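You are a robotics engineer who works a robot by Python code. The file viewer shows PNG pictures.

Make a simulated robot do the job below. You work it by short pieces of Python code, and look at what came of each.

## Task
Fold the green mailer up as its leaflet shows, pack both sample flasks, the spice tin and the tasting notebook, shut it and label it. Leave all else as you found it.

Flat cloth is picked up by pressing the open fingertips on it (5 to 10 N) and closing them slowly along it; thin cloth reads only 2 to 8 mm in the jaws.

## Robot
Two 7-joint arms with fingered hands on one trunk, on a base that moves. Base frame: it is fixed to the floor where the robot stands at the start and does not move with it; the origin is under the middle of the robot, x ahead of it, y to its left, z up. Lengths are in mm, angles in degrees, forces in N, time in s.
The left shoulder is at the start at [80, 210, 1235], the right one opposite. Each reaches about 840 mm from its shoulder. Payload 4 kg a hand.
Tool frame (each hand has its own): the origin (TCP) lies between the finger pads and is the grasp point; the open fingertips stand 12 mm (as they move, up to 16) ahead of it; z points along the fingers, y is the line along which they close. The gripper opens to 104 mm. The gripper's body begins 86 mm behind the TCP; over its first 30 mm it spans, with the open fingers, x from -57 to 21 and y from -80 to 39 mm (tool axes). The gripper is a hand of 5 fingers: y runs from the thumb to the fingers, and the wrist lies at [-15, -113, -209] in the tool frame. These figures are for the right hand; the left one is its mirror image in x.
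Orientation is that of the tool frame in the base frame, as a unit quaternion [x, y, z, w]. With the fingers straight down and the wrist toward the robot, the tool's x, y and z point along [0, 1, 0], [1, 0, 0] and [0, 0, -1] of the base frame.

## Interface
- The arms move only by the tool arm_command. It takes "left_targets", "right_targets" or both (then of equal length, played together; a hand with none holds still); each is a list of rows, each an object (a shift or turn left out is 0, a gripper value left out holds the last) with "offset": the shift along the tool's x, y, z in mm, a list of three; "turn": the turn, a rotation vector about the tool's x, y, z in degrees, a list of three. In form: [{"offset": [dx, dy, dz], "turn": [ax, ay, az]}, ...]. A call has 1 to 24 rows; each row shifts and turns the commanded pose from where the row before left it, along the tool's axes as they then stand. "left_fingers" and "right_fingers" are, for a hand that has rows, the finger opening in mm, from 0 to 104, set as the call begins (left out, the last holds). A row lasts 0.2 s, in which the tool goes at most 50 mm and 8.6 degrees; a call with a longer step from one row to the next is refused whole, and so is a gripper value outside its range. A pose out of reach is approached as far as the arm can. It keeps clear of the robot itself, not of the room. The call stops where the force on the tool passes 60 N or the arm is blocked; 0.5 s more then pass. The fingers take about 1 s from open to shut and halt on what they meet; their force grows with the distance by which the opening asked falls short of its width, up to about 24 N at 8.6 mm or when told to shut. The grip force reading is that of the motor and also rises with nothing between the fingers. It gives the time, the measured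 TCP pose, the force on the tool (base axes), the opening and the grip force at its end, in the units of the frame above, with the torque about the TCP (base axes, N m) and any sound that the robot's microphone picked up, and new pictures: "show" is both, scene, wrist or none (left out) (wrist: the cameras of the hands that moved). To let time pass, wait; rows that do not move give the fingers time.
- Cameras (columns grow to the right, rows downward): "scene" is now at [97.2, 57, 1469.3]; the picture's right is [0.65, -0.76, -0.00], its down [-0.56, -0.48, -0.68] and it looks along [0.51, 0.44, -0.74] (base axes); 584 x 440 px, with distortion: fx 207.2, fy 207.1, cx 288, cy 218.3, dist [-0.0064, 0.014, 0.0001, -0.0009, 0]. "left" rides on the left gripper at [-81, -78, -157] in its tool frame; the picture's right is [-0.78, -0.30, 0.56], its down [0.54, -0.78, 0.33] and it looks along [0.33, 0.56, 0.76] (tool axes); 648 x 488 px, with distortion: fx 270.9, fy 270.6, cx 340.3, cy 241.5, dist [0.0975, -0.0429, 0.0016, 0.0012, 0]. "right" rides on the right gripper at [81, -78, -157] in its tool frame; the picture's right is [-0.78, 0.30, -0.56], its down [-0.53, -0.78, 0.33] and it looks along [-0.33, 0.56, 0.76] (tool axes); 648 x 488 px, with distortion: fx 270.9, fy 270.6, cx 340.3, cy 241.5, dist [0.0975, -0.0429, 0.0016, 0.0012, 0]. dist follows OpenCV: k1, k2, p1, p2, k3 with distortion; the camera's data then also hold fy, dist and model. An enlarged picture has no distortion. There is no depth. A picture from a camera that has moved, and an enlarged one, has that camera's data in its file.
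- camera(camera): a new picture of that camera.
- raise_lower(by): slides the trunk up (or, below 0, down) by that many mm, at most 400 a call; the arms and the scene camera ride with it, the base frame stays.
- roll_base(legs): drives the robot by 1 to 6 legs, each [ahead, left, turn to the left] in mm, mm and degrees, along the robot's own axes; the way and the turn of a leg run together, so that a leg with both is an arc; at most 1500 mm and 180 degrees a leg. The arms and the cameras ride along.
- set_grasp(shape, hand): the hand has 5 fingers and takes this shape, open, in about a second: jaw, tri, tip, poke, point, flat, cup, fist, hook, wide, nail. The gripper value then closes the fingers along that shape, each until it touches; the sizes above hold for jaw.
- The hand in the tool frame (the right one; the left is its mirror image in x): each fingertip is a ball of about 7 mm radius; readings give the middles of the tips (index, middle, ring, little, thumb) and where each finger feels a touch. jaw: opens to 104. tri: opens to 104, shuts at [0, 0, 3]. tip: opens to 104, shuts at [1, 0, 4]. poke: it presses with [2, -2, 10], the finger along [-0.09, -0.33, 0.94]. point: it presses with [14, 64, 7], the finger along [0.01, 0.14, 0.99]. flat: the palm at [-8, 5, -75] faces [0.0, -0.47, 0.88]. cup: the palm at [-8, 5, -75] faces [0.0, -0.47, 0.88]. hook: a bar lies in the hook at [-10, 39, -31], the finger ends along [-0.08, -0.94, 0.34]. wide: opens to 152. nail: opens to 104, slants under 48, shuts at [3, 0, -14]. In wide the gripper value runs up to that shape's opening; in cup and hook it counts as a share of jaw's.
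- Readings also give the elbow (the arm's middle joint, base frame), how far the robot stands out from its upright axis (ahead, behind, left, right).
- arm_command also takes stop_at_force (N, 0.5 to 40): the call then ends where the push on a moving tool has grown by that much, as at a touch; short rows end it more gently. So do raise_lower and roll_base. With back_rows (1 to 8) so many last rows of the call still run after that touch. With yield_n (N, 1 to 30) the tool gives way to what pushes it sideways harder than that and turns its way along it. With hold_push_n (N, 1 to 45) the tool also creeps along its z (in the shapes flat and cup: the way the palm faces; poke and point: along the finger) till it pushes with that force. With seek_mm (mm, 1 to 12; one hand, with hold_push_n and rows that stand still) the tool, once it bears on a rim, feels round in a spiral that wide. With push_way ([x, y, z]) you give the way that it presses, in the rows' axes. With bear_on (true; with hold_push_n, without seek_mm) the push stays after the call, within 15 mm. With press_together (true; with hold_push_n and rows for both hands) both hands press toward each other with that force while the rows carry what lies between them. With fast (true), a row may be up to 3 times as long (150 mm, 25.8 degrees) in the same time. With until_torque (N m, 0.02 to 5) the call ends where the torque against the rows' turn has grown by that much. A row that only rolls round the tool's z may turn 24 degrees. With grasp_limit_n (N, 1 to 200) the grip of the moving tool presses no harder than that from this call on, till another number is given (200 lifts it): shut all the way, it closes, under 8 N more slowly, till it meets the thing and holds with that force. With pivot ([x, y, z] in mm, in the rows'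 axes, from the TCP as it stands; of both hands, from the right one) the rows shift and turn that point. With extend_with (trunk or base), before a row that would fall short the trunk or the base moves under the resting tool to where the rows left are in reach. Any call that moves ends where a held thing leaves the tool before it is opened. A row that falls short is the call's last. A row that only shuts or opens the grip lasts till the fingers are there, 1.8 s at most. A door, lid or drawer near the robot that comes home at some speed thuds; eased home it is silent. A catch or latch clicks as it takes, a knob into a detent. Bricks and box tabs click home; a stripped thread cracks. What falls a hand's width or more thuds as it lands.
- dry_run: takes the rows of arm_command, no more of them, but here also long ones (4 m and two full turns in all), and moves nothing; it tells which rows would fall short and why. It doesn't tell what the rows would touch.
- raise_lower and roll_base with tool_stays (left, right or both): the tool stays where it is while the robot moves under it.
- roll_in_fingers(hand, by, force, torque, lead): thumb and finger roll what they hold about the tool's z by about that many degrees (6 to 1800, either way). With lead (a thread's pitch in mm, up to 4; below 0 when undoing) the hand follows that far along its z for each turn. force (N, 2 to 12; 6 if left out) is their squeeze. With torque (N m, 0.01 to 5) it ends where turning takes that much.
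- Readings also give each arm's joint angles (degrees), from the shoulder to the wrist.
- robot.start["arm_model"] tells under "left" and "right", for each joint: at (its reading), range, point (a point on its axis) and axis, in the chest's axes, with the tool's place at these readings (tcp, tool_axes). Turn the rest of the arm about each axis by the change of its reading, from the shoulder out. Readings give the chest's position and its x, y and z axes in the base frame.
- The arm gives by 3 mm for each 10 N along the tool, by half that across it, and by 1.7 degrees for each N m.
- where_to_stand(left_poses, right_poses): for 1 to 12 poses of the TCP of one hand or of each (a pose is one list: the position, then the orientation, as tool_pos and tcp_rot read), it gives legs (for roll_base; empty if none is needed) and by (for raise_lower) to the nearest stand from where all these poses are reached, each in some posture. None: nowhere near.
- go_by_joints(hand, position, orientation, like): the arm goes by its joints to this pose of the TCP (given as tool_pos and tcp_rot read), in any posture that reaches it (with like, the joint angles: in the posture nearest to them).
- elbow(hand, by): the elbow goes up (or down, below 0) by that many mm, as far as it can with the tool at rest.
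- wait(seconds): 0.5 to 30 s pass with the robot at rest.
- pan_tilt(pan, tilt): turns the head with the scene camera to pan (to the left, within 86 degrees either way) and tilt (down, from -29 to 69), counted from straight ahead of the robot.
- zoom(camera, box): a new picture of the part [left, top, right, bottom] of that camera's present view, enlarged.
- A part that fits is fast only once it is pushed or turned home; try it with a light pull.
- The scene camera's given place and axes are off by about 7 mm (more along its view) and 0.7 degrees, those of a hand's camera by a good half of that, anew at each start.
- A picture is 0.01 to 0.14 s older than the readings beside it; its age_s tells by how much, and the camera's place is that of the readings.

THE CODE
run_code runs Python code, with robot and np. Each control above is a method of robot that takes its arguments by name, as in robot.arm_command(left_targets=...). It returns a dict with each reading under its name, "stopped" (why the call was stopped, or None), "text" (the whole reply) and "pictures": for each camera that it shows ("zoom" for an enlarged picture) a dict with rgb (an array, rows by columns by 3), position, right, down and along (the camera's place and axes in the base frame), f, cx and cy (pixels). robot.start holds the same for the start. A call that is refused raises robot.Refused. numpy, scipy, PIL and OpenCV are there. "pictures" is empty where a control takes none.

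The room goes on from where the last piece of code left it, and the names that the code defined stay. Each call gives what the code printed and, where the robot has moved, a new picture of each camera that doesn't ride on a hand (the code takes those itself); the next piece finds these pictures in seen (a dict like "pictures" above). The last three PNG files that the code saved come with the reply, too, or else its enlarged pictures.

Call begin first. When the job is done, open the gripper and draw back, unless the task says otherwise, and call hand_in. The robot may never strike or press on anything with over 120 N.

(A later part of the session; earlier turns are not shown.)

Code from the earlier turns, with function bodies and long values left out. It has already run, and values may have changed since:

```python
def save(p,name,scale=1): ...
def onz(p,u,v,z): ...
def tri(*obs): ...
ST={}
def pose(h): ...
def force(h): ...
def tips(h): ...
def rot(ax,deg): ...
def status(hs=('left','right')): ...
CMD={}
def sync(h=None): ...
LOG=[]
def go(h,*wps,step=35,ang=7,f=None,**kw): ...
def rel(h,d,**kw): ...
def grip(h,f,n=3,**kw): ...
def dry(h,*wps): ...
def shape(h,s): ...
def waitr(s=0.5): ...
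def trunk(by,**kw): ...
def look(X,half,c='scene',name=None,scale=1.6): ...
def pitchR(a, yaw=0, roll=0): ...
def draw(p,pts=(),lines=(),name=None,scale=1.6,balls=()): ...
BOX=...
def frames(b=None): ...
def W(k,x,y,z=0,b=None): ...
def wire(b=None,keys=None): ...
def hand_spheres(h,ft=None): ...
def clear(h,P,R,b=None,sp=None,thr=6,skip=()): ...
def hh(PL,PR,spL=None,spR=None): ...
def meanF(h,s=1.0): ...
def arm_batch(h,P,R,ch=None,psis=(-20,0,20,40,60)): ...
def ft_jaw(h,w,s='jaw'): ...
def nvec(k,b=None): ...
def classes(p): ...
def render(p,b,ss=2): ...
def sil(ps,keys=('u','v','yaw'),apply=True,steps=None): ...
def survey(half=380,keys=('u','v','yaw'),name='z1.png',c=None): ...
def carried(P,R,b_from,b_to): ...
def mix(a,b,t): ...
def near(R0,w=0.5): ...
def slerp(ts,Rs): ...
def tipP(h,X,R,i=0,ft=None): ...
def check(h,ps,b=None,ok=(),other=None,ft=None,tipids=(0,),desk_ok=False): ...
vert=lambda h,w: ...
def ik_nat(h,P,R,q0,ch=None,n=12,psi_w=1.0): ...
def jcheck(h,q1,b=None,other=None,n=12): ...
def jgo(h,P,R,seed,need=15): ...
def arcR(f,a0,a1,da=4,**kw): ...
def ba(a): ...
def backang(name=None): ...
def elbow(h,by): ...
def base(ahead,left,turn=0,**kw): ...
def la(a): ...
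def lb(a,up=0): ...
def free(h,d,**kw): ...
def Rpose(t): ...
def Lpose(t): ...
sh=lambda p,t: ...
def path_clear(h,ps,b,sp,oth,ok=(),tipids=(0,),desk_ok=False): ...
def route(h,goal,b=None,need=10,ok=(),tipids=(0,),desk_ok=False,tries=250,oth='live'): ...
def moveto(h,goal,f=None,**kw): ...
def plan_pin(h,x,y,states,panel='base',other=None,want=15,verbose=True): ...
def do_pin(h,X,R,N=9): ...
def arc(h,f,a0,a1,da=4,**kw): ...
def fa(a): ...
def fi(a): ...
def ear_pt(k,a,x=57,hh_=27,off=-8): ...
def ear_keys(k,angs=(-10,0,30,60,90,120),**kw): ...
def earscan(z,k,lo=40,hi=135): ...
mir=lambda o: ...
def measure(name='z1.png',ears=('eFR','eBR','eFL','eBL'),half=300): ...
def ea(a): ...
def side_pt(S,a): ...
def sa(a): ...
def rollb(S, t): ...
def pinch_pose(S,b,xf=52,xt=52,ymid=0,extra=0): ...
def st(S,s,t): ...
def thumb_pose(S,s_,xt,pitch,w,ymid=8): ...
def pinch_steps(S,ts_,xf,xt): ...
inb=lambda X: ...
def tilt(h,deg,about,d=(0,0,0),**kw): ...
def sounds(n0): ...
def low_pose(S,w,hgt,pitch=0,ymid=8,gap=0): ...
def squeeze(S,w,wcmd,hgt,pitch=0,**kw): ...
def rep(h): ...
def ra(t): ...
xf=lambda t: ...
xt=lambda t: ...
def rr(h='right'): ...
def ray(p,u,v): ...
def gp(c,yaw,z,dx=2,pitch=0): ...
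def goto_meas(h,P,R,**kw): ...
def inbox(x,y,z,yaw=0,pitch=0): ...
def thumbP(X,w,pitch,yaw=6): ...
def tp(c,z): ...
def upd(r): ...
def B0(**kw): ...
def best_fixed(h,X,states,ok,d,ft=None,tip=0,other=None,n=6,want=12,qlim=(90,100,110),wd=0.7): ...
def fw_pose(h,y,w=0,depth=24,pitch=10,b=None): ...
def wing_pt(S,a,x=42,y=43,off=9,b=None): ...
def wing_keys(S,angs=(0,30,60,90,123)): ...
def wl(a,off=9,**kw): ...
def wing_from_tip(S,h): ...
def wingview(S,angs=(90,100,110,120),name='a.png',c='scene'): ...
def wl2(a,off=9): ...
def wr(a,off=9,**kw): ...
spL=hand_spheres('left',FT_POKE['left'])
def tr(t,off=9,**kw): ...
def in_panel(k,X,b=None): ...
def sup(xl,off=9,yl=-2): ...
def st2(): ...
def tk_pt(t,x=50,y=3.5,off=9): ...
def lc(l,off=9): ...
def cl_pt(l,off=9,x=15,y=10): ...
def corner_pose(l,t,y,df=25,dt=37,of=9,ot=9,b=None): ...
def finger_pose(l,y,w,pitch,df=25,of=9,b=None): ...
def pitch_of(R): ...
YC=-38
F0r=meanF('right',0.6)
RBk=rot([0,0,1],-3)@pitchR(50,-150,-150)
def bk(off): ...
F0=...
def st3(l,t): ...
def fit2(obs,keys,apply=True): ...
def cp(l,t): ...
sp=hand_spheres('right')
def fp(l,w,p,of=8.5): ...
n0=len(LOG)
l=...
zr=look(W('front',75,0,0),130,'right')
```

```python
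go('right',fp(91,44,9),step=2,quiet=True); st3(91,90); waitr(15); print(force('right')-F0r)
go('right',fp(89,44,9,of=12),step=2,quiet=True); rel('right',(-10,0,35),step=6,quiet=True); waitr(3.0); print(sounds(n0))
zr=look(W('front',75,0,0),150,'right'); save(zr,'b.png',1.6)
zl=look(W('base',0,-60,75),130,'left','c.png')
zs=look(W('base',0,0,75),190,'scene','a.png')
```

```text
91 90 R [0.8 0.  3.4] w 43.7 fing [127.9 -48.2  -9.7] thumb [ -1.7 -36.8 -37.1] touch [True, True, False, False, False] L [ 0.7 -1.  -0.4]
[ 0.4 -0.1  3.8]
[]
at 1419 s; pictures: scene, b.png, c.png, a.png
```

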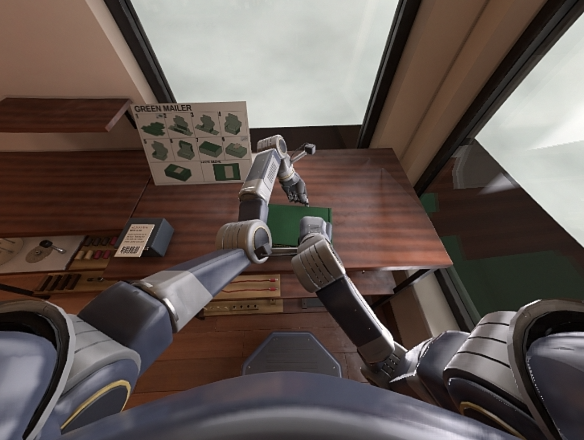

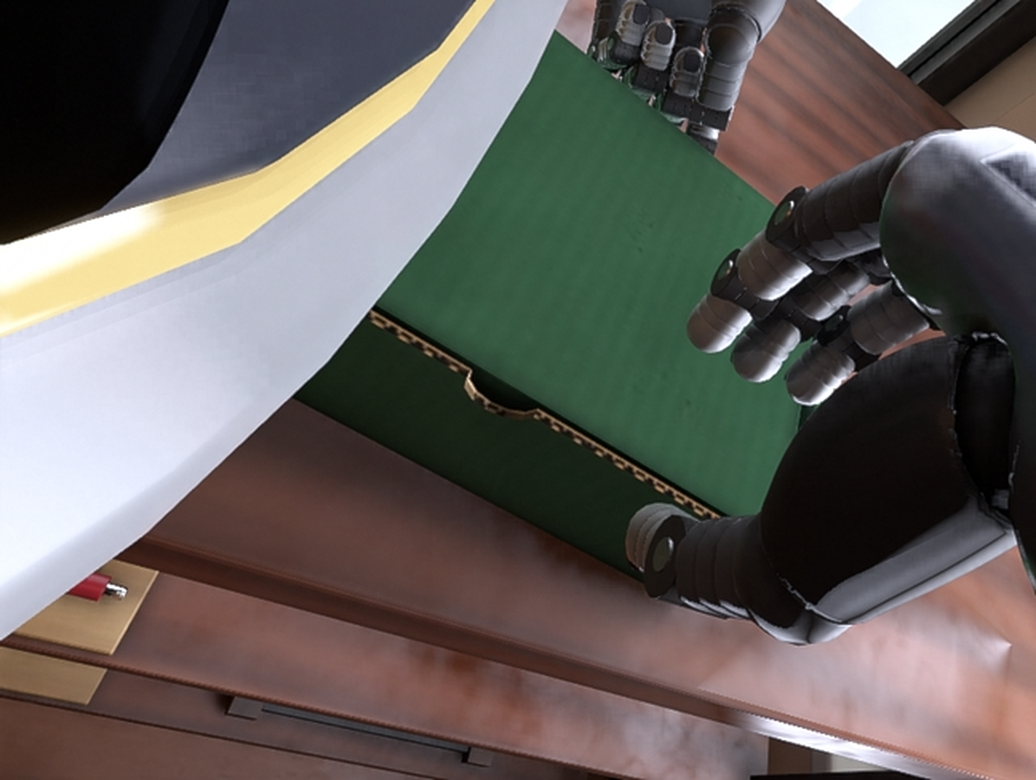

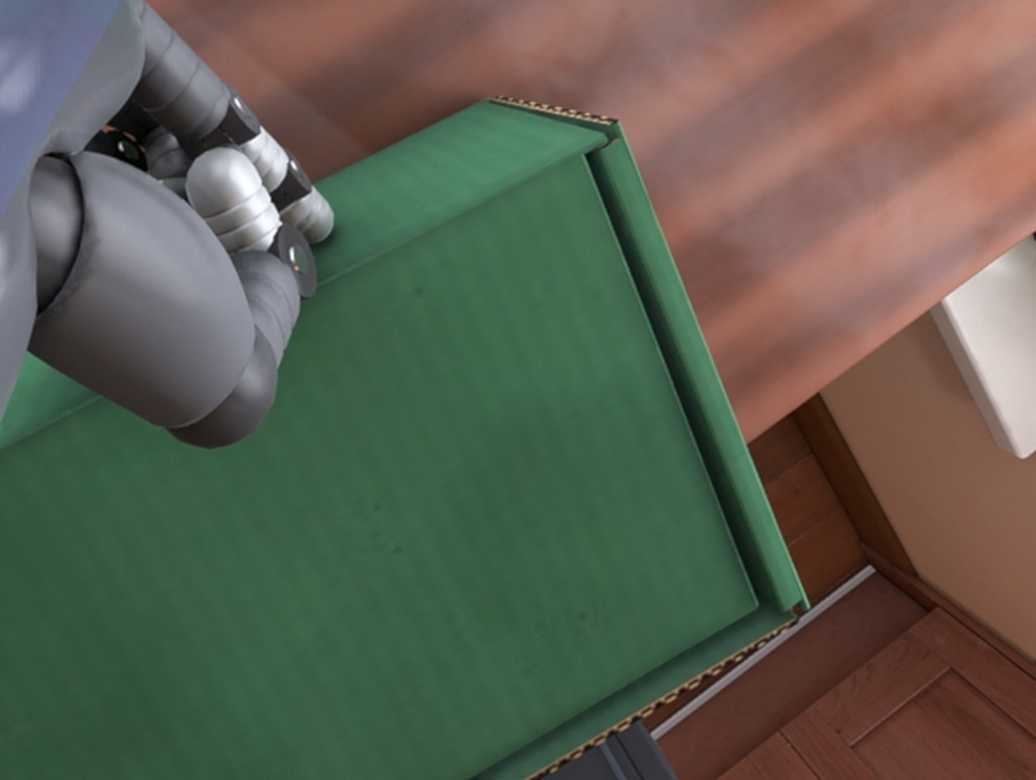

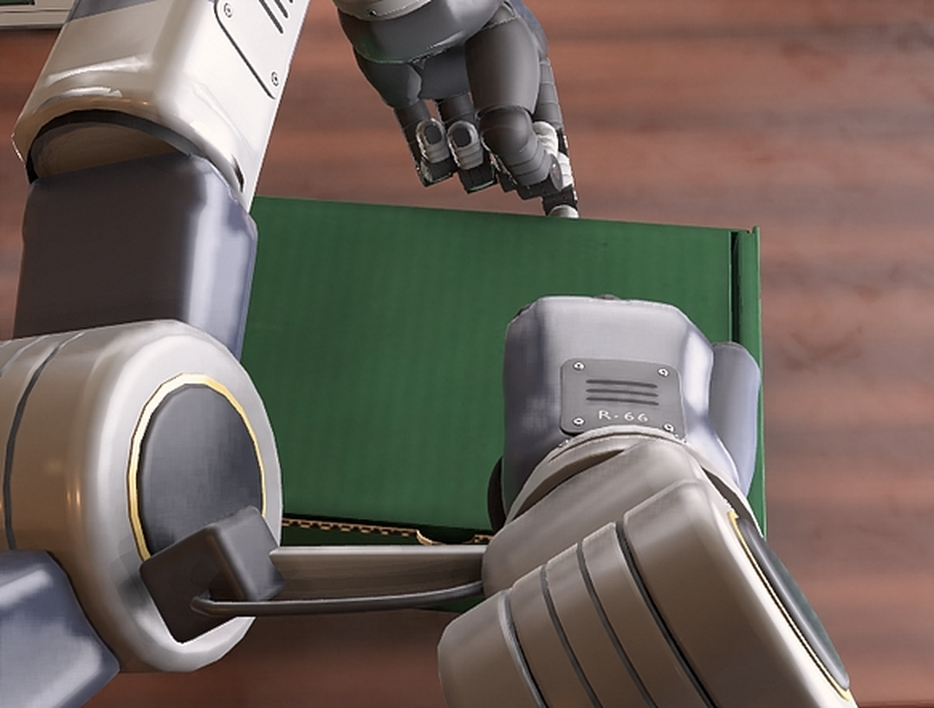

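```python
print(meanF('right',0.5)-F0r, force('left')-F0)
BOX.update(lid=90.5,tuck=86,u=651.5); b0=dict(BOX)
def fwp(off,fr=86): return tipP('right',W('front',65,-YC,-off,B0(front=fr)),pitchR(34,BOX['yaw'],0),4,ft_jaw('right',44))
print(clear('right',*fwp(9,90),B0(front=90),thr=8))
go('right',(CMD['right'][0]+[-22,0,-8],pitchR(25,BOX['yaw'],0)),fwp(22),step=6,ang=4,quiet=True); F0r=meanF('right',0.6)
for o in (10,7,4,1,-2,-5):
    go('right',fwp(o),step=2,quiet=True); F=meanF('right',0.5)-F0r; print(o,F,force('left')-F0,in_panel('base',tips('right')[4]),in_panel('base',tips('left')[0]))
    if np.linalg.norm(F)>5.5: break
zl=look(W('base',-40,-70,75),100,'left','c.png'); waitr(10)
go('right',fwp(25),step=3,quiet=True); waitr(2.0)
zl=look(W('base',-40,-70,75),100,'left','b.png'); print(sounds(n0))
```

```text
[ 0.3 -0.1  0.3] [0.3 0.5 0.7]
{('front', 14): 6.5, ('front', 4): 1.5, ('tuck', 4): 4.8}
10 [-0.7 -1.   0.9] [-0.8 -0.8  0. ] [-92.  -37.3  61.8] [ 83.2 -37.6  53.8]
7 [-1.9  0.2  0.2] [-0.  -0.1 -0.5] [-89.9 -37.3  60.4] [ 83.  -37.7  53.8]
4 [-2.6  1.9  0.1] [ 1.4 -0.1  0.7] [-86.8 -38.1  62.9] [ 83.5 -36.9  54.6]
1 [-3.8 -0.2 -0.2] [0.9 0.7 0.8] [-85.7 -37.4  62.4] [ 83.7 -37.5  54.2]
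-2 [-5.2  0.  -1.5] [ 3.9 -0.2  1.6] [-81.6 -35.4  62.9] [ 84.1 -37.7  53.4]
-5 [-9.5  0.5  1.2] [ 6.5 -1.7 -0.5] [-80.2 -35.3  63.1] [ 85.7 -38.1  53.5]
[]
at 1447 s; pictures: scene, c.png, b.png
```

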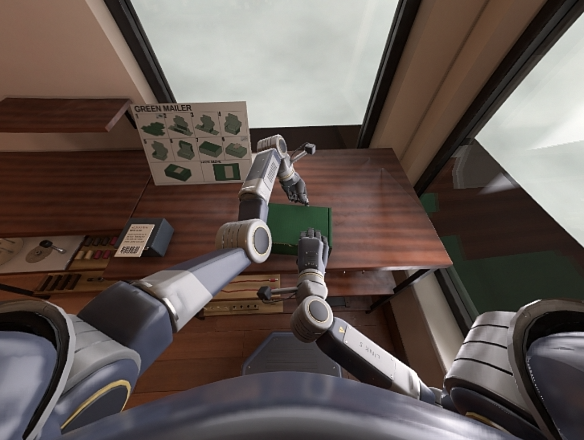

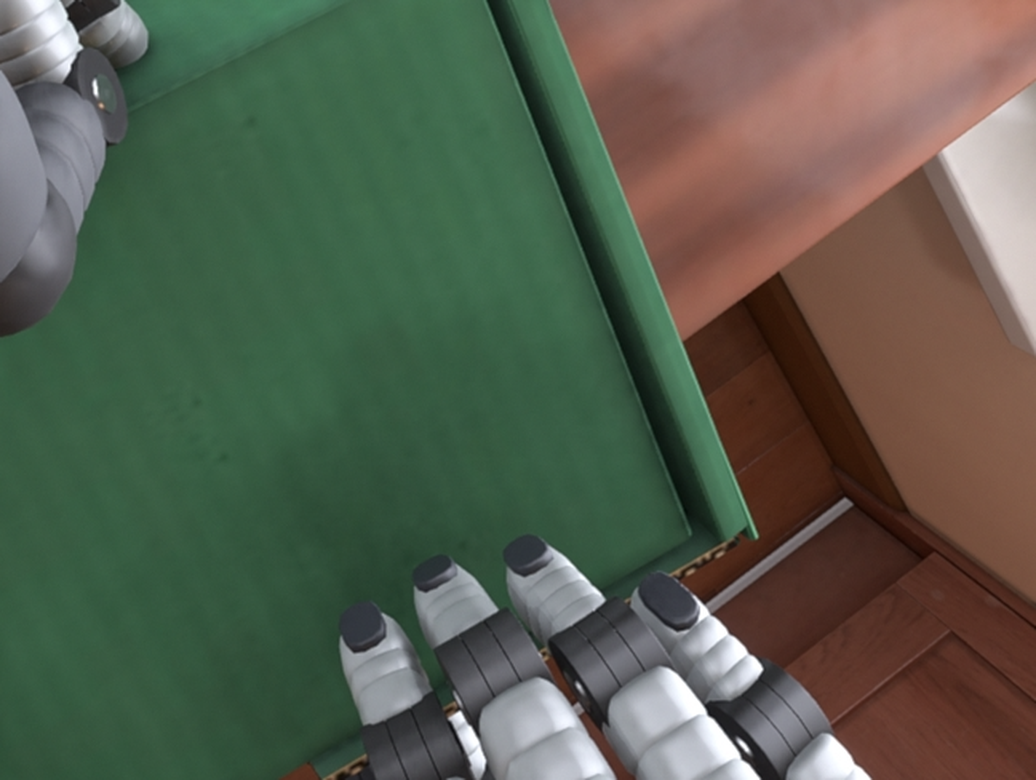

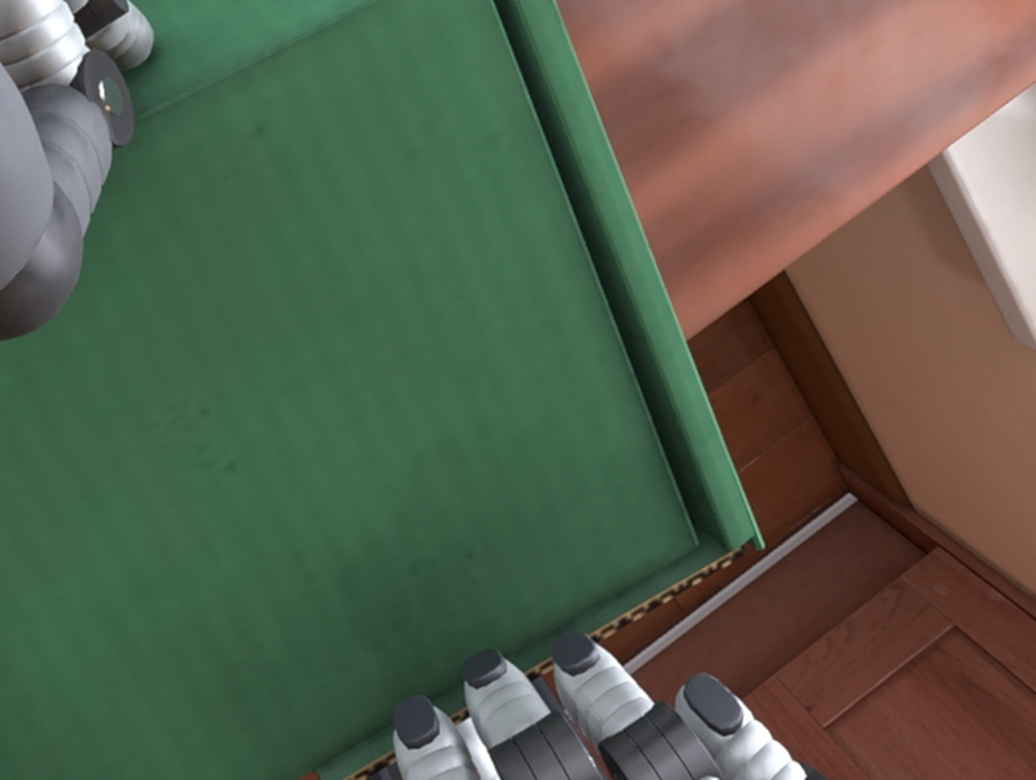

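```python
go('right',(np.array([520,-20,975.]),pitchR(30,10,0)),(np.array([580,-140,1000.]),pitchR(30,20,0)),quiet=True)
go('left',bk(22),(bk(22)[0]+[3,0,45],RBk),(np.array([757,180,985.]),RBk),(np.array([730,270,1000.]),pitchR(40,-115,-115)),(np.array([660,300,1020.]),pitchR(30,-70,-60)),(np.array([620,320,1010.]),pitchR(25,-45,-10)),step=25,quiet=True); status()
BOX.update(front=90)
zs=look(W('base',0,0,50),175,'scene','a.png')
zr=look(W('base',0,0,60),170,'right','b.png'); zl=look(W('base',0,0,60),190,'left','c.png')
```

```text
Traceback (most recent call last):
  File "code213", line 1, in <module>
    go('right',(np.array([520,-20,975.]),pitchR(30,10,0)),(np.array([580,-140,1000.]),pitchR(30,20,0)),quiet=True)
    ~~^^^^^^^^^^^^^^^^^^^^^^^^^^^^^^^^^^^^^^^^^^^^^^^^^^^^^^^^^^^^^^^^^^^^^^^^^^^^^^^^^^^^^^^^^^^^^^^^^^^^^^^^^^^^
RuntimeError: right elbow near the wall [656.0, 270.0, 293.0, 524.0]
at 1450 s; pictures: scene
```

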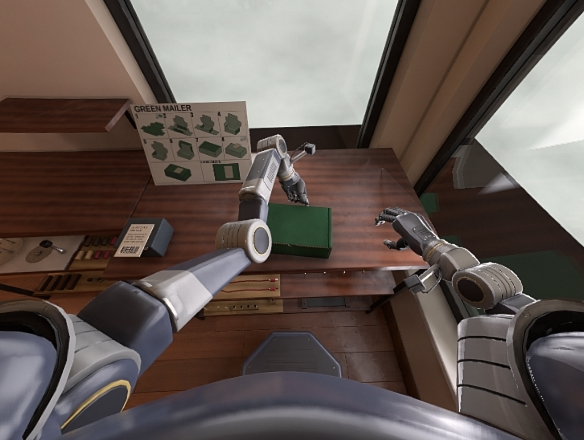

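```python
status(); print(LOG[-1][-300:])
elbow('right',-200); sync('right'); print(ST['stands out']); status(['right'])
go('left',bk(22),(bk(22)[0]+[3,0,45],RBk),(np.array([757,180,985.]),RBk),(np.array([730,270,1000.]),pitchR(40,-115,-115)),(np.array([680,300,1010.]),pitchR(30,-70,-60)),(np.array([660,320,1000.]),pitchR(20,-45,-10)),step=25,quiet=True); status()
BOX.update(front=90)
zs=look(W('base',0,0,50),175,'scene','a.png')
zr=look(W('base',0,0,60),170,'right','b.png'); zl=look(W('base',0,0,60),190,'left','c.png')
```

```text
L p [732.6  61.5 915.9] z [-0.68, -0.35, -0.64] y [0.72, -0.19, -0.66] F [1.1 0.2 0.5] w 0.0 g 0.0 poke q [-24, 63, 28, 30, -1, -91, 16] elb [ 492.  218. 1107.]
R p [ 582.  -140.   996.5] z [0.47, 0.17, -0.87] y [0.81, 0.29, 0.5] F [ 0.8 -0.6  0.1] w 43.6 g 0.0 jaw q [-63, -66, 60, 127, 59, -16, -6] elb [ 113. -327. 1149.]
 [120.0, 0.0]
trunk travel left (down, up): [-634.0, 206.0]
robot x, y, heading: [125.2, 178.8, 20.3]
stands out: [656.0, 270.0, 293.0, 524.0]
chest position: [127.6, 175.8, 1258.2]
chest axes: [[0.9373, 0.3486, -0.0023], [-0.3486, 0.9373, 0.0014], [0.0026, -0.0005, 1.0]]
head pan, tilt: [0.1, 54.9]
elbow right [166.3 -88.1 970.5] [-12. -15.  49. 126.  62. -70. -48.] None
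[656.0, 270.0, 294.0, 403.0]
R p [ 582.1 -139.9  996.6] z [0.47, 0.17, -0.86] y [0.81, 0.3, 0.5] F [ 0.8  0.  -0.1] w 43.6 g 0.0 jaw q [-12, -15, 49, 126, 62, -70, -48] elb [166. -88. 970.]
L p [661.  320.  998.6] z [0.24, -0.24, -0.94] y [0.78, -0.53, 0.34] F [ 0.5  0.2 -0.4] w 0.0 g 0.2 poke q [-13, 20, 42, 111, 38, -97, -49] elb [340. 298. 970.]
R p [ 582.4 -137.9  996.6] z [0.47, 0.17, -0.87] y [0.81, 0.3, 0.5] F [-1.  -0.2  0.6] w 43.6 g 0.0 jaw q [-12, -14, 49, 126, 62, -70, -48] elb [167. -93. 969.]
at 1457 s; pictures: scene, a.png, b.png, c.png
```

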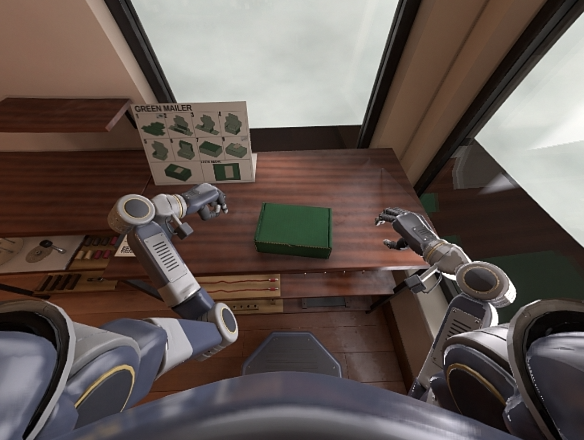

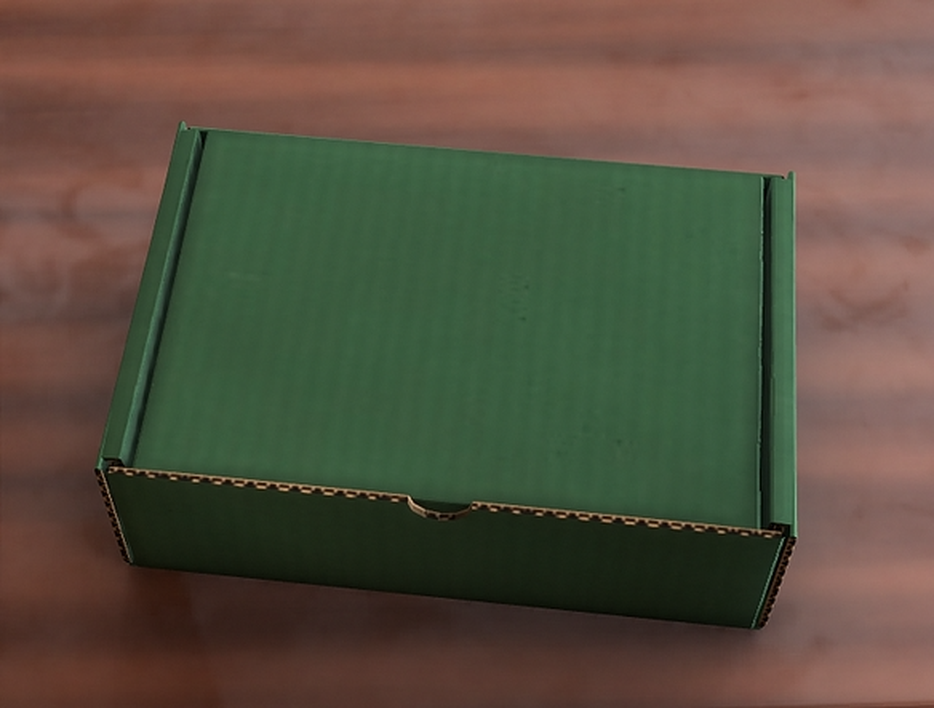

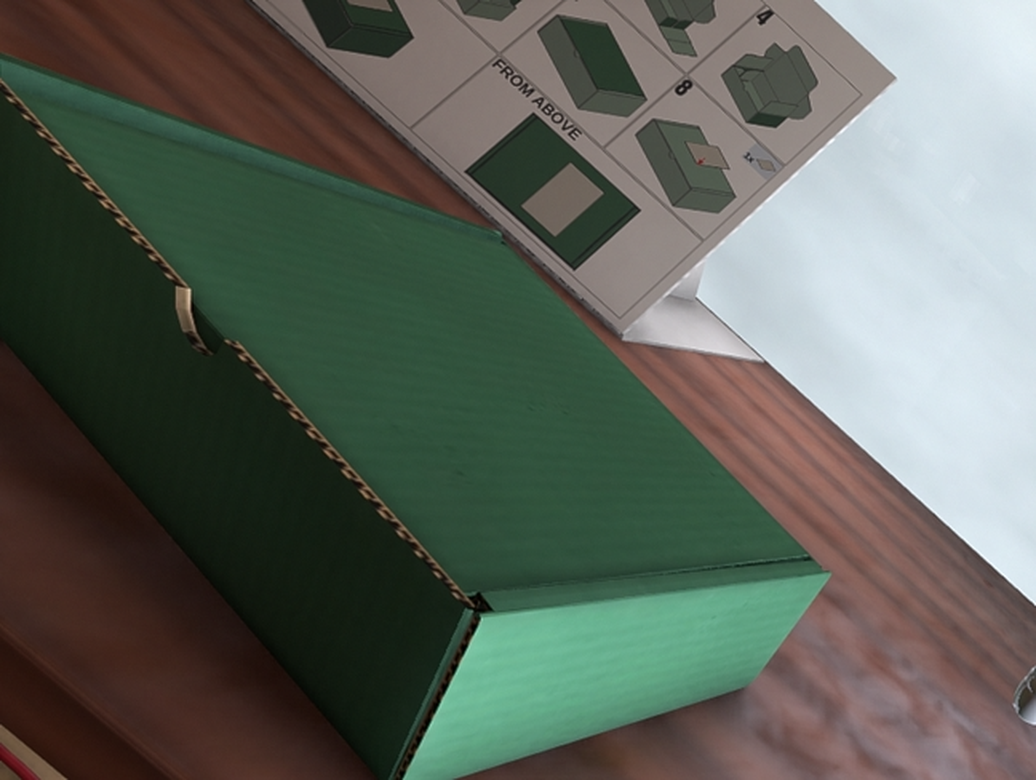

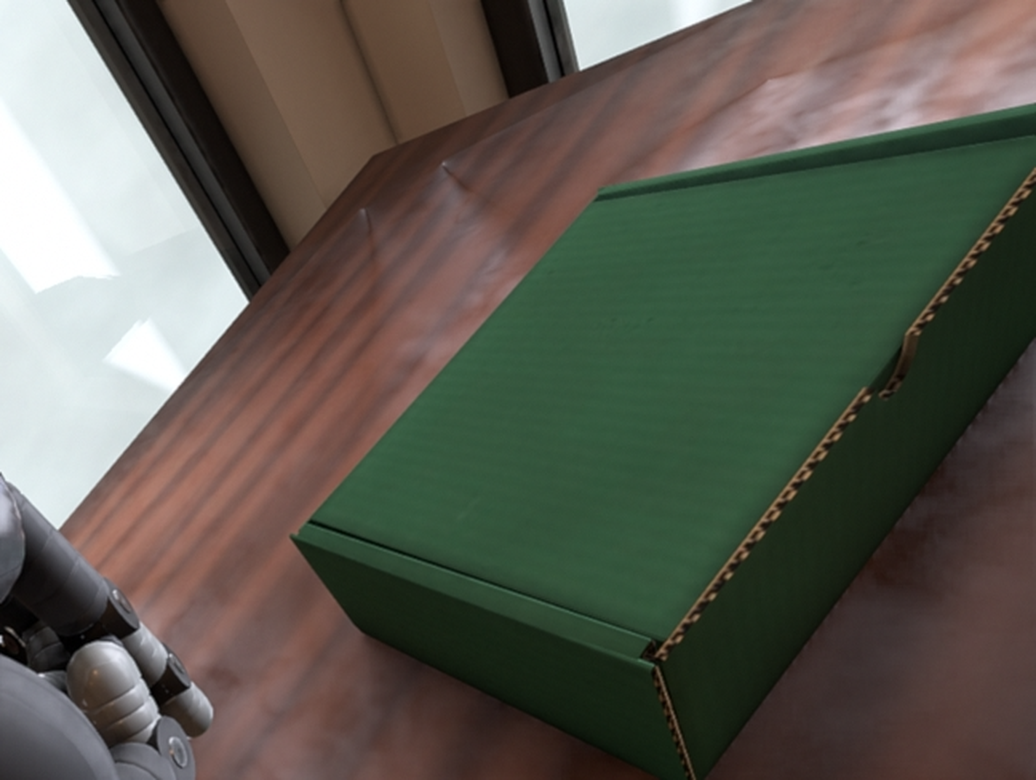

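```python
obs=[(zs,'sL',(77,78,0),None,0,0)]
Fm=frames(); print([ (k,W(k,77,78).round(),W(k,77,-78).round()) for k in ('sL','sR')])
obs=[(zs,'sL',(77,-78,0),None,182,123),(zs,'sL',(77,78,0),None,99,470),(zs,'sR',(77,78,0),None,791,174),(zs,'sR',(77,-78,0),None,793,539),(zr,'sR',(77,78,0),None,828,573),(zr,'sR',(77,-78,0),None,478,613),(zl,'sL',(77,-78,0),None,292,537),(zl,'sL',(77,78,0),None,656,667)]
fit2(obs,('u','v','yaw'))
trunk(70)
go('left',(np.array([600,380,1060.]),pitchR(40,0,0)),quiet=True); shape('left','jaw'); grip('left',50,3,quiet=True)
base(-60,200,0,tool_stays='left'); status()
z3=look([600,600,930],100,'scene','a.png'); z4=look([590,600,930],110,'left','b.png')
```

```text
[('sL', array([585., 229., 937.]), array([740., 214., 937.])), ('sR', array([718., -21., 937.]), array([563.,  -6., 937.]))]
fit {'u': 651.7, 'v': 105.6, 'yaw': -6.5} res [ 0.5  0.2  0.3  0.7 -0.8 -0.9 -0.7 -0.5  0.2 -1.6 -1.1 -0.2 -0.4 -2.4  0.6 -1. ]
base None [ 134.4  270.4 1329.3] [28.0, 302.4, 20.3]
L p [ 598.7  381.5 1062. ] z [0.64, -0.0, -0.76] y [0.76, -0.0, 0.64] F [-0.9  0.7 -0.1] w 50.5 g 0.1 jaw q [33, -25, -45, 122, -29, -26, 11] elb [  89.  415. 1062.]
R p [ 538.    10.8 1067.6] z [0.47, 0.17, -0.87] y [0.81, 0.3, 0.5] F [-0.1 -0.1 -0.1] w 43.6 g 0.1 jaw q [-12, -14, 49, 126, 62, -70, -48] elb [ 122.   60. 1042.]
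at 1467 s; pictures: scene, a.png, b.png
```

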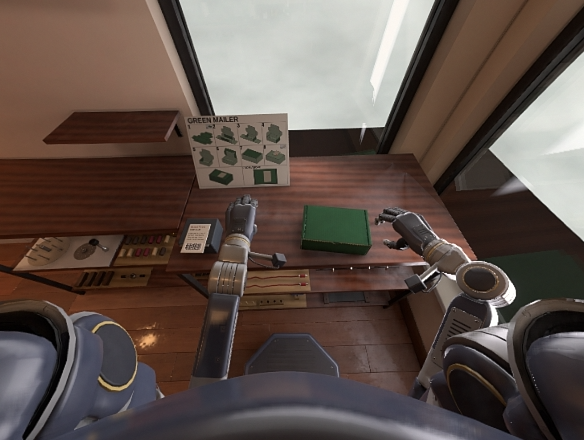

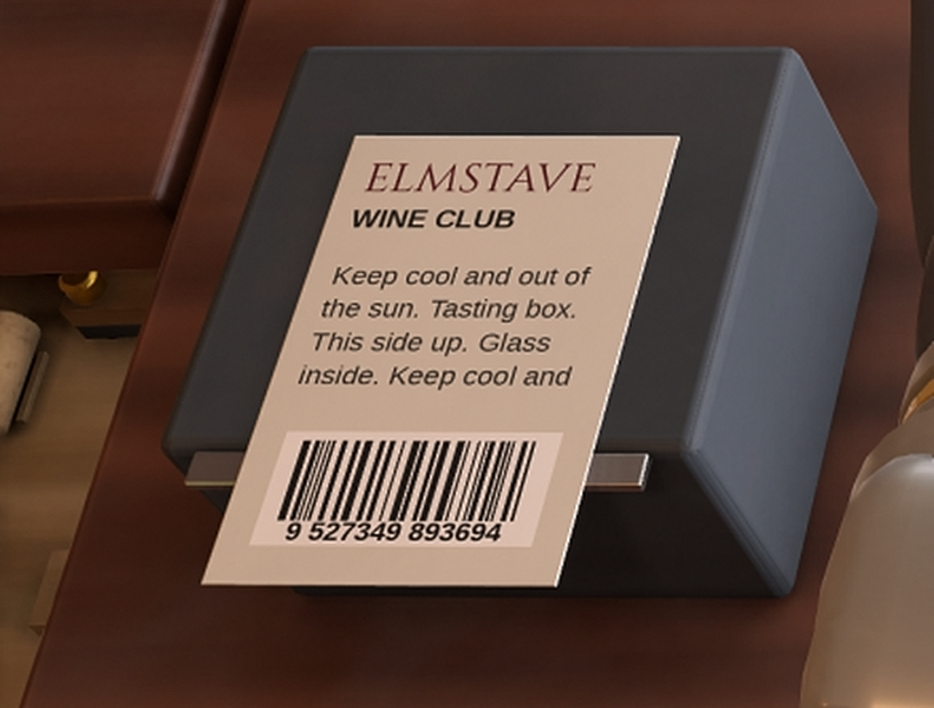

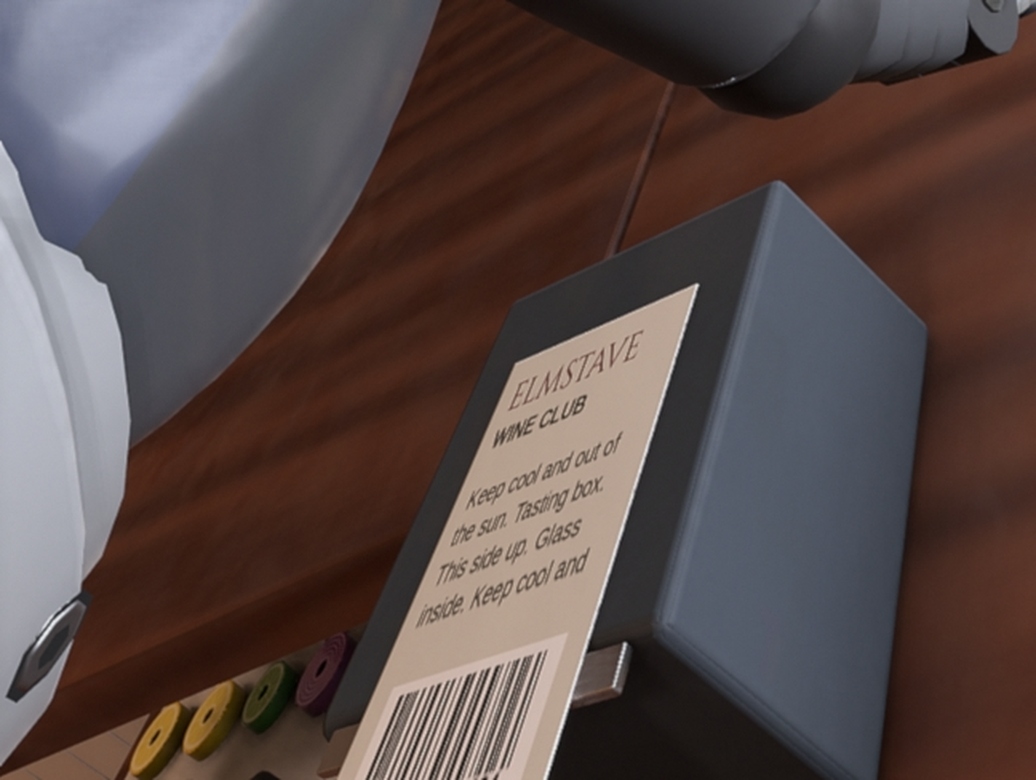

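```python
def px(c,r): return (c+0.5)/1.6-0.5,(r+0.5)/1.6-0.5
FL=tri((z3,*px(355,136)),(z4,*px(514,363))); FR=tri((z3,*px(679,137)),(z4,*px(697,284))); print(FL,FR)
print('bar',tri((z3,*px(642,488)),(z4,*px(620,693))),tri((z3,*px(649,454)),(z4,*px(627,643))),'block corner',tri((z3,*px(688,448)),(z4,*px(660,625))),'barcode',tri((z3,*px(563,433)),(z4,*px(567,633))))
zl_=(FL[0][2]+FR[0][2])/2
print([onz(z3,*px(*q),zl_).round(1) for q in ((355,136),(679,137),(557,585),(202,583))])
```

```text
(array([655.8, 638.2, 935.4]), [0.4, 0.4]) (array([655. , 562.5, 934.9]), [0.3, 0.3])
bar (array([565.9, 552.4, 931.1]), [0.2, 0.2]) (array([573.1, 551.7, 933.4]), [0.3, 0.3]) block corner (array([575.2, 544. , 932.2]), [0.3, 0.3]) barcode (array([577.5, 571. , 935.1]), [0.4, 0.4])
[array([655.5, 638.4, 935.1]), array([654.5, 562.4, 935.1]), array([540.7, 563.5, 935.1]), array([541.7, 639.6, 935.1])]
at 1467 s; pictures: none, as the robot has not moved
```

```python
LAB=dict(c=np.array([598.,601.,935.]),yaw=-0.6)
def lab_pinch(pitch,back=0,dz=0):
    R=pitchR(pitch,LAB['yaw'],0); X=LAB['c']+rot([0,0,1],LAB['yaw'])@np.array([-46.5-back,0,dz]); return (X-R[:,2]*3.3,R)
Pp=lab_pinch(84); Pq=(np.array([602,90,965.]),pitchR(60,-6.5,0))
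for cu in (0,70,130):
  for cv in (200,270,340):
    for cz in (900,1000,1100,1200):
        ch=(np.array([cu,cv,cz],float),np.eye(3)); ac,E,Wp,Q=arm_batch('left',np.array([Pp[0],Pq[0]]),np.array([Pp[1],Pq[1]]),ch,psis=(10,))
        if np.isfinite(ac[0]) and abs(Q[0,0])<125: print(cu,cv,cz,Q[0].round(),E[0].round(),'| place',Q[1].round(),E[1].round())
sp=hand_spheres('left',ft_jaw('left',0))
for p in (45,50,55,60,65,70,90):
    R=pitchR(p,0,0); pts=sp[:,:3]@R.T; m=(sp[:,4]==14)|(sp[:,4]==4); T=pts[m]; rr_=sp[m,3]; X0=R[:,2]*3.3
    over=T[:,0]-X0[0]>-33-rr_*0.5
    print(p,'thumb low over the lid',(T[over,2]-rr_[over]-X0[2]).min().round(1),'rigid label height',round(104*np.cos(np.radians(p)),1))
```

```text
0 200 900 [ 82. -19. -45.] [121. 552. 638.] | place [-45. -58.  22.] [250. 243. 718.]
0 270 900 [ 48. -17. -19.] [125. 593. 625.] | place [-57. -55.  32.] [239. 280. 743.]
0 340 900 [ 12. -19.   6.] [134. 632. 616.] | place [-68. -53.  45.] [231. 320. 781.]
70 200 900 [ 88. -23. -44.] [136. 539. 628.] | place [-51. -64.  19.] [282. 229. 700.]
70 270 900 [ 58. -20. -22.] [136. 582. 617.] | place [0. 0. 0.] [0. 0. 0.]
70 340 900 [ 20. -21.   3.] [142. 626. 609.] | place [0. 0. 0.] [0. 0. 0.]
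130 200 900 [ 99. -28. -47.] [150. 517. 625.] | place [0. 0. 0.] [0. 0. 0.]
130 270 900 [ 76. -23. -32.] [142. 558. 617.] | place [0. 0. 0.] [0. 0. 0.]
45 thumb low over the lid -14.4 rigid label height 73.5
50 thumb low over the lid -16.9 rigid label height 66.8
55 thumb low over the lid -19.4 rigid label height 59.7
60 thumb low over the lid -21.9 rigid label height 52.0
65 thumb low over the lid -24.2 rigid label height 44.0
70 thumb low over the lid -26.4 rigid label height 35.6
90 thumb low over the lid -37.4 rigid label height 0.0
at 1467 s; pictures: none, as the robot has not moved
```

```python
shape('left','tri'); grip('left',0,6,quiet=True,grasp_limit_n=6); FT_TRI0=np.array(ST['left_fingertips']); print(FT_TRI0); grip('left',26,4,quiet=True); FT_TRI=np.array(ST['left_fingertips'])
sp=hand_spheres('left',FT_TRI0)
for p in (55,60,65,70,75):
    R=pitchR(p,0,180); pts=sp[:,:3]@R.T; X0=R[:,2]*3.3; m=(sp[:,4]<20)
    over=m&(pts[:,0]-X0[0]>-33-sp[:,3]*0.5)
    print(p,'low over the lid',(pts[over,2]-sp[over,3]-X0[2]).min().round(1),'rigid label height',round(104*np.cos(np.radians(p)),1))
def lab_pinch(pitch,back=0,dz=0,roll=180):
    R=pitchR(pitch,LAB['yaw'],roll); X=LAB['c']+rot([0,0,1],LAB['yaw'])@np.array([-46.5-back,0,dz]); return (X-R[:,2]*3.3,R)
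Pp=lab_pinch(88); Pq=(np.array([602,90,970.]),pitchR(68,-6.5,180))
for cu in (70,130):
  for cv in (0,120,200,270,340,480):
    for cz in (1150,1330):
        ch=(np.array([cu,cv,cz],float),np.eye(3)); ac,E,Wp,Q=arm_batch('left',np.array([Pp[0],Pq[0]]),np.array([Pp[1],Pq[1]]),ch,psis=(10,))
        print(cu,cv,cz,Q[0].round(),E[0].round(),'| place',Q[1].round(),E[1].round())
```

```text
[[ -9.1   2.3   3. ]
 [  7.6   1.8   4.6]
 [ 24.7  -6.  -63.8]
 [ 35.7  -6.8 -68.6]
 [ -0.2  -6.    1.9]]
55 low over the lid -16.4 rigid label height 59.7
60 low over the lid -19.2 rigid label height 52.0
65 low over the lid -22.2 rigid label height 44.0
70 low over the lid -25.2 rigid label height 35.6
75 low over the lid -28.0 rigid label height 26.9
70 0 1150 [ 60. -79. 140.] [156. 399. 916.] | place [0. 0. 0.] [0. 0. 0.]
70 0 1330 [ 64. -59. 115.] [ 150.  358. 1068.] | place [0. 0. 0.] [0. 0. 0.]
70 120 1150 [ 50. -80. 154.] [134. 462. 880.] | place [0. 0. 0.] [0. 0. 0.]
70 120 1330 [ 53. -54. 131.] [ 102.  409. 1043.] | place [0. 0. 0.] [0. 0. 0.]
70 200 1150 [0. 0. 0.] [0. 0. 0.] | place [0. 0. 0.] [0. 0. 0.]
70 200 1330 [ 42. -48. 143.] [  73.  457. 1042.] | place [0. 0. 0.] [0. 0. 0.]
70 270 1150 [0. 0. 0.] [0. 0. 0.] | place [ -23. -102. -144.] [297. 283. 978.]
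70 270 1330 [ 28. -43. 158.] [  51.  515. 1047.] | place [0. 0. 0.] [0. 0. 0.]
70 340 1150 [0. 0. 0.] [0. 0. 0.] | place [ -25.  -93. -136.] [ 296.  318. 1028.]
70 340 1330 [0. 0. 0.] [0. 0. 0.] | place [ -26.  -70. -126.] [ 282.  342. 1159.]
70 480 1150 [ -19.  -87. -158.] [156. 704. 849.] | place [0. 0. 0.] [0. 0. 0.]
70 480 1330 [ -28.  -49. -142.] [  80.  734. 1040.] | place [0. 0. 0.] [0. 0. 0.]
130 0 1150 [ 64. -84. 137.] [178. 385. 907.] | place [0. 0. 0.] [0. 0. 0.]
130 0 1330 [ 66. -64. 112.] [ 174.  340. 1060.] | place [  -8.  -85. -159.] [ 210.  226. 1029.]
130 120 1150 [ 56. -84. 150.] [153. 440. 875.] | place [0. 0. 0.] [0. 0. 0.]
130 120 1330 [ 58. -58. 124.] [ 126.  381. 1045.] | place [ -19.  -88. -146.] [ 251.  286. 1036.]
130 200 1150 [ 47. -82. 158.] [135. 481. 867.] | place [0. 0. 0.] [0. 0. 0.]
130 200 1330 [ 49. -50. 134.] [  90.  425. 1053.] | place [0. 0. 0.] [0. 0. 0.]
130 270 1150 [0. 0. 0.] [0. 0. 0.] | place [0. 0. 0.] [0. 0. 0.]
130 270 1330 [ 36. -41. 148.] [  60.  487. 1068.] | place [0. 0. 0.] [0. 0. 0.]
130 340 1150 [0. 0. 0.] [0. 0. 0.] | place [0. 0. 0.] [0. 0. 0.]
130 340 1330 [0. 0. 0.] [0. 0. 0.] | place [0. 0. 0.] [0. 0. 0.]
130 480 1150 [ -27.  -88. -153.] [168. 727. 854.] | place [0. 0. 0.] [0. 0. 0.]
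130 480 1330 [ -36.  -50. -132.] [  96.  761. 1059.] | place [0. 0. 0.] [0. 0. 0.]
at 1475 s; pictures: scene
```

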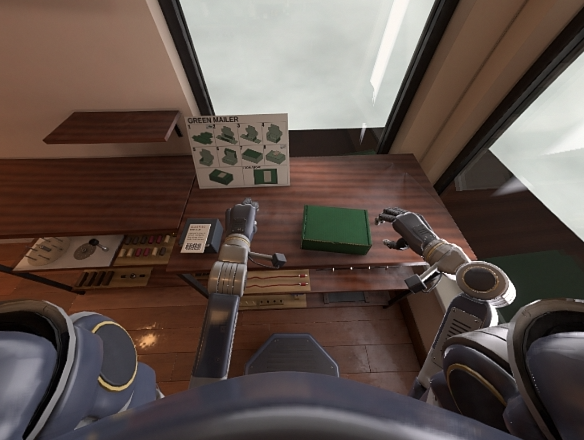

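```python
go('left',(np.array([570,400,1080.]),pitchR(45,0,0)),quiet=True)
base(-40,235,0); sync(); status(); print(ST['stands out'])
Ls=[(np.array([560,610,1090.]),pitchR(55,0,60)),(np.array([540,605,1060.]),pitchR(70,0,120)),(np.array([500,602,1010.]),pitchR(85,0,180)),lab_pinch(88,60,0),lab_pinch(88)]
print(dry('left',*Ls)[:300])
```

```text
base None [  95.5  506.  1327.4] [-92.3, 505.8, 20.2]
L p [ 530.5  633.1 1080.4] z [0.71, -0.0, -0.71] y [0.71, 0.0, 0.71] F [ 0.1 -0.8  0.2] w 27.0 g 0.1 tri q [25, -33, -34, 127, -25, -16, 7] elb [   8.  648. 1087.]
R p [ 495.7  246.3 1067.1] z [0.47, 0.17, -0.87] y [0.81, 0.3, 0.5] F [-0.2  1.1  0.7] w 43.6 g 0.0 jaw q [-12, -14, 49, 126, 62, -70, -48] elb [  83.  290. 1040.]
[467.0, 270.0, 297.0, 401.0]
every row is in reach
left fingertips at the last pose, as now bent (base frame): [[304.0, 763.0, 915.0], [310.0, 747.0, 915.0], [260.0, 713.0, 944.0], [258.0, 700.0, 945.0], [307.0, 756.0, 956.0]]
at 1478 s; pictures: scene
```

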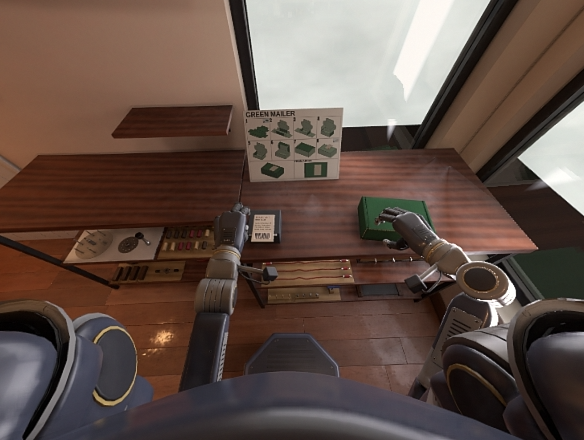

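```python
for wp in [(np.array([600,590,1090.]),pitchR(35,0,0)),(np.array([610,590,1090.]),pitchR(45,10,55)),(np.array([590,595,1070.]),pitchR(62,8,115)),(np.array([550,600,1030.]),pitchR(80,0,175))]:
    go('left',wp,quiet=True); status(['left'])
go('left',(np.array([490,601,1000.]),pitchR(88,-0.6,180)),lab_pinch(88,62,0),step=25,quiet=True); waitr(0.5); status(['left'])
z3=look([570,600,935],100,'scene','a.png'); z4=look([570,600,935],90,'left','b.png')
```

```text
L p [ 600.8  587.9 1089.9] z [0.57, -0.0, -0.82] y [0.82, -0.0, 0.57] F [-0.5 -0.9  0. ] w 27.0 g 0.1 tri q [45, 8, -77, 118, -32, -59, 36] elb [ 187.  754. 1031.]
L p [ 609.6  587.9 1090.1] z [0.7, 0.12, -0.71] y [0.54, -0.74, 0.41] F [ 0.8  0.4 -0.9] w 27.0 g 0.0 tri q [62, 20, -88, 118, 4, -48, -20] elb [ 205.  815. 1046.]
L p [ 590.4  593.2 1070.1] z [0.87, 0.12, -0.47] y [-0.07, -0.93, -0.37] F [ 0.8 -0.5  1.4] w 27.0 g 0.0 tri q [56, 60, -100, 119, 29, -50, -53] elb [ 302.  942. 1182.]
L p [ 550.8  598.4 1030. ] z [0.98, 0.0, -0.17] y [-0.17, -0.09, -0.98] F [-0.7  0.2  0.2] w 27.0 g 0.0 tri q [32, 73, -120, 119, 16, -80, -70] elb [ 413.  885. 1249.]
L p [486.4 601.4 935.8] z [1.0, -0.01, -0.03] y [-0.03, -0.0, -1.0] F [0.  0.3 0. ] w 27.0 g 0.0 tri q [24, 57, -142, 108, -10, -90, -54] elb [ 408.  831. 1180.]
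at 1488 s; pictures: scene, a.png, b.png
```

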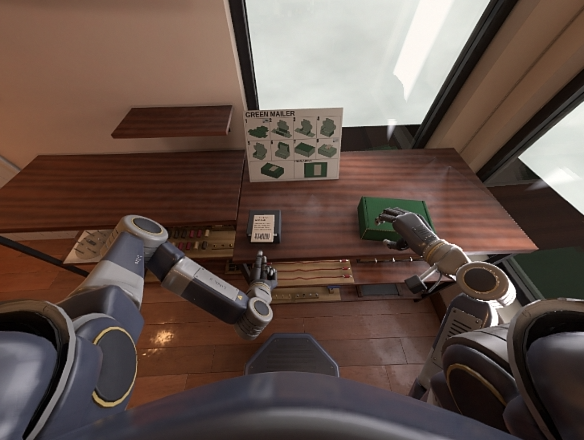

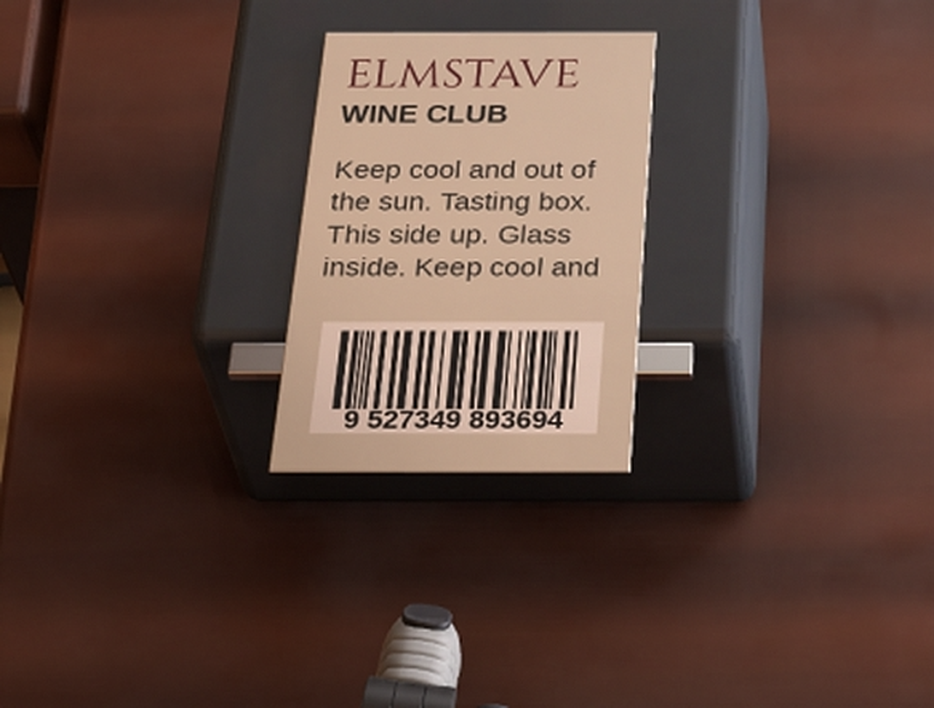

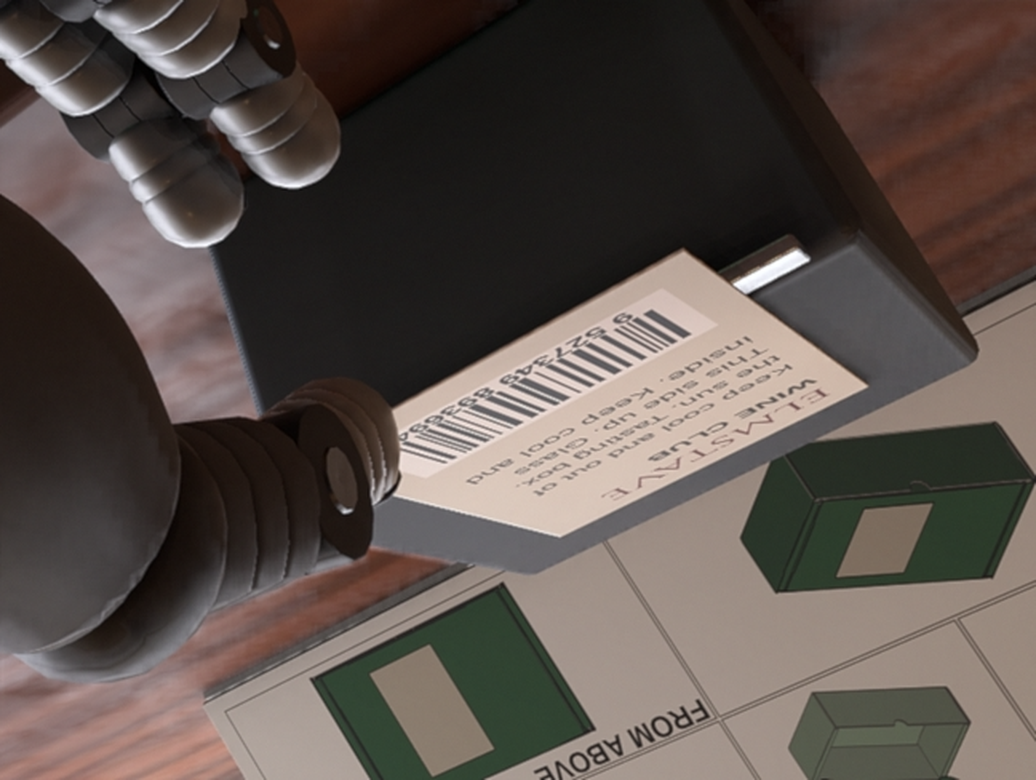

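```python
A=[tri((z3,*px(270,472)),(z4,*px(683,250))),tri((z3,*px(325,33)),(z4,*px(868,386))),tri((z3,*px(657,32)),(z4,*px(560,537))),tri((z3,*px(229,378)),(z4,*px(790,236)))]
print(A, onz(z3,*px(631,472),A[0][0][2]))
keep=CMD['left']; elbow('left',-200); status(['left']); sync('left')
```

```text
[(array([542. , 640.5, 935.8]), [1.3, 1.3]), (array([655.3, 639.3, 936.6]), [1.1, 1.1]), (array([655. , 563.2, 936.4]), [1.3, 1.3]), (array([566.4, 652.2, 932.9]), [1.1, 1.1])] [540.6 563.4 935.8]
elbow left [ 221.7  879.1 1084.7] [  70.   32. -147.  108.  -35.  -75.  -91.] None
L p [486.8 601.6 935.6] z [1.0, -0.01, -0.04] y [-0.04, 0.0, -1.0] F [0.2 0.  0.4] w 27.0 g 0.1 tri q [70, 32, -147, 108, -35, -75, -91] elb [ 222.  879. 1085.]
at 1490 s; pictures: scene
```

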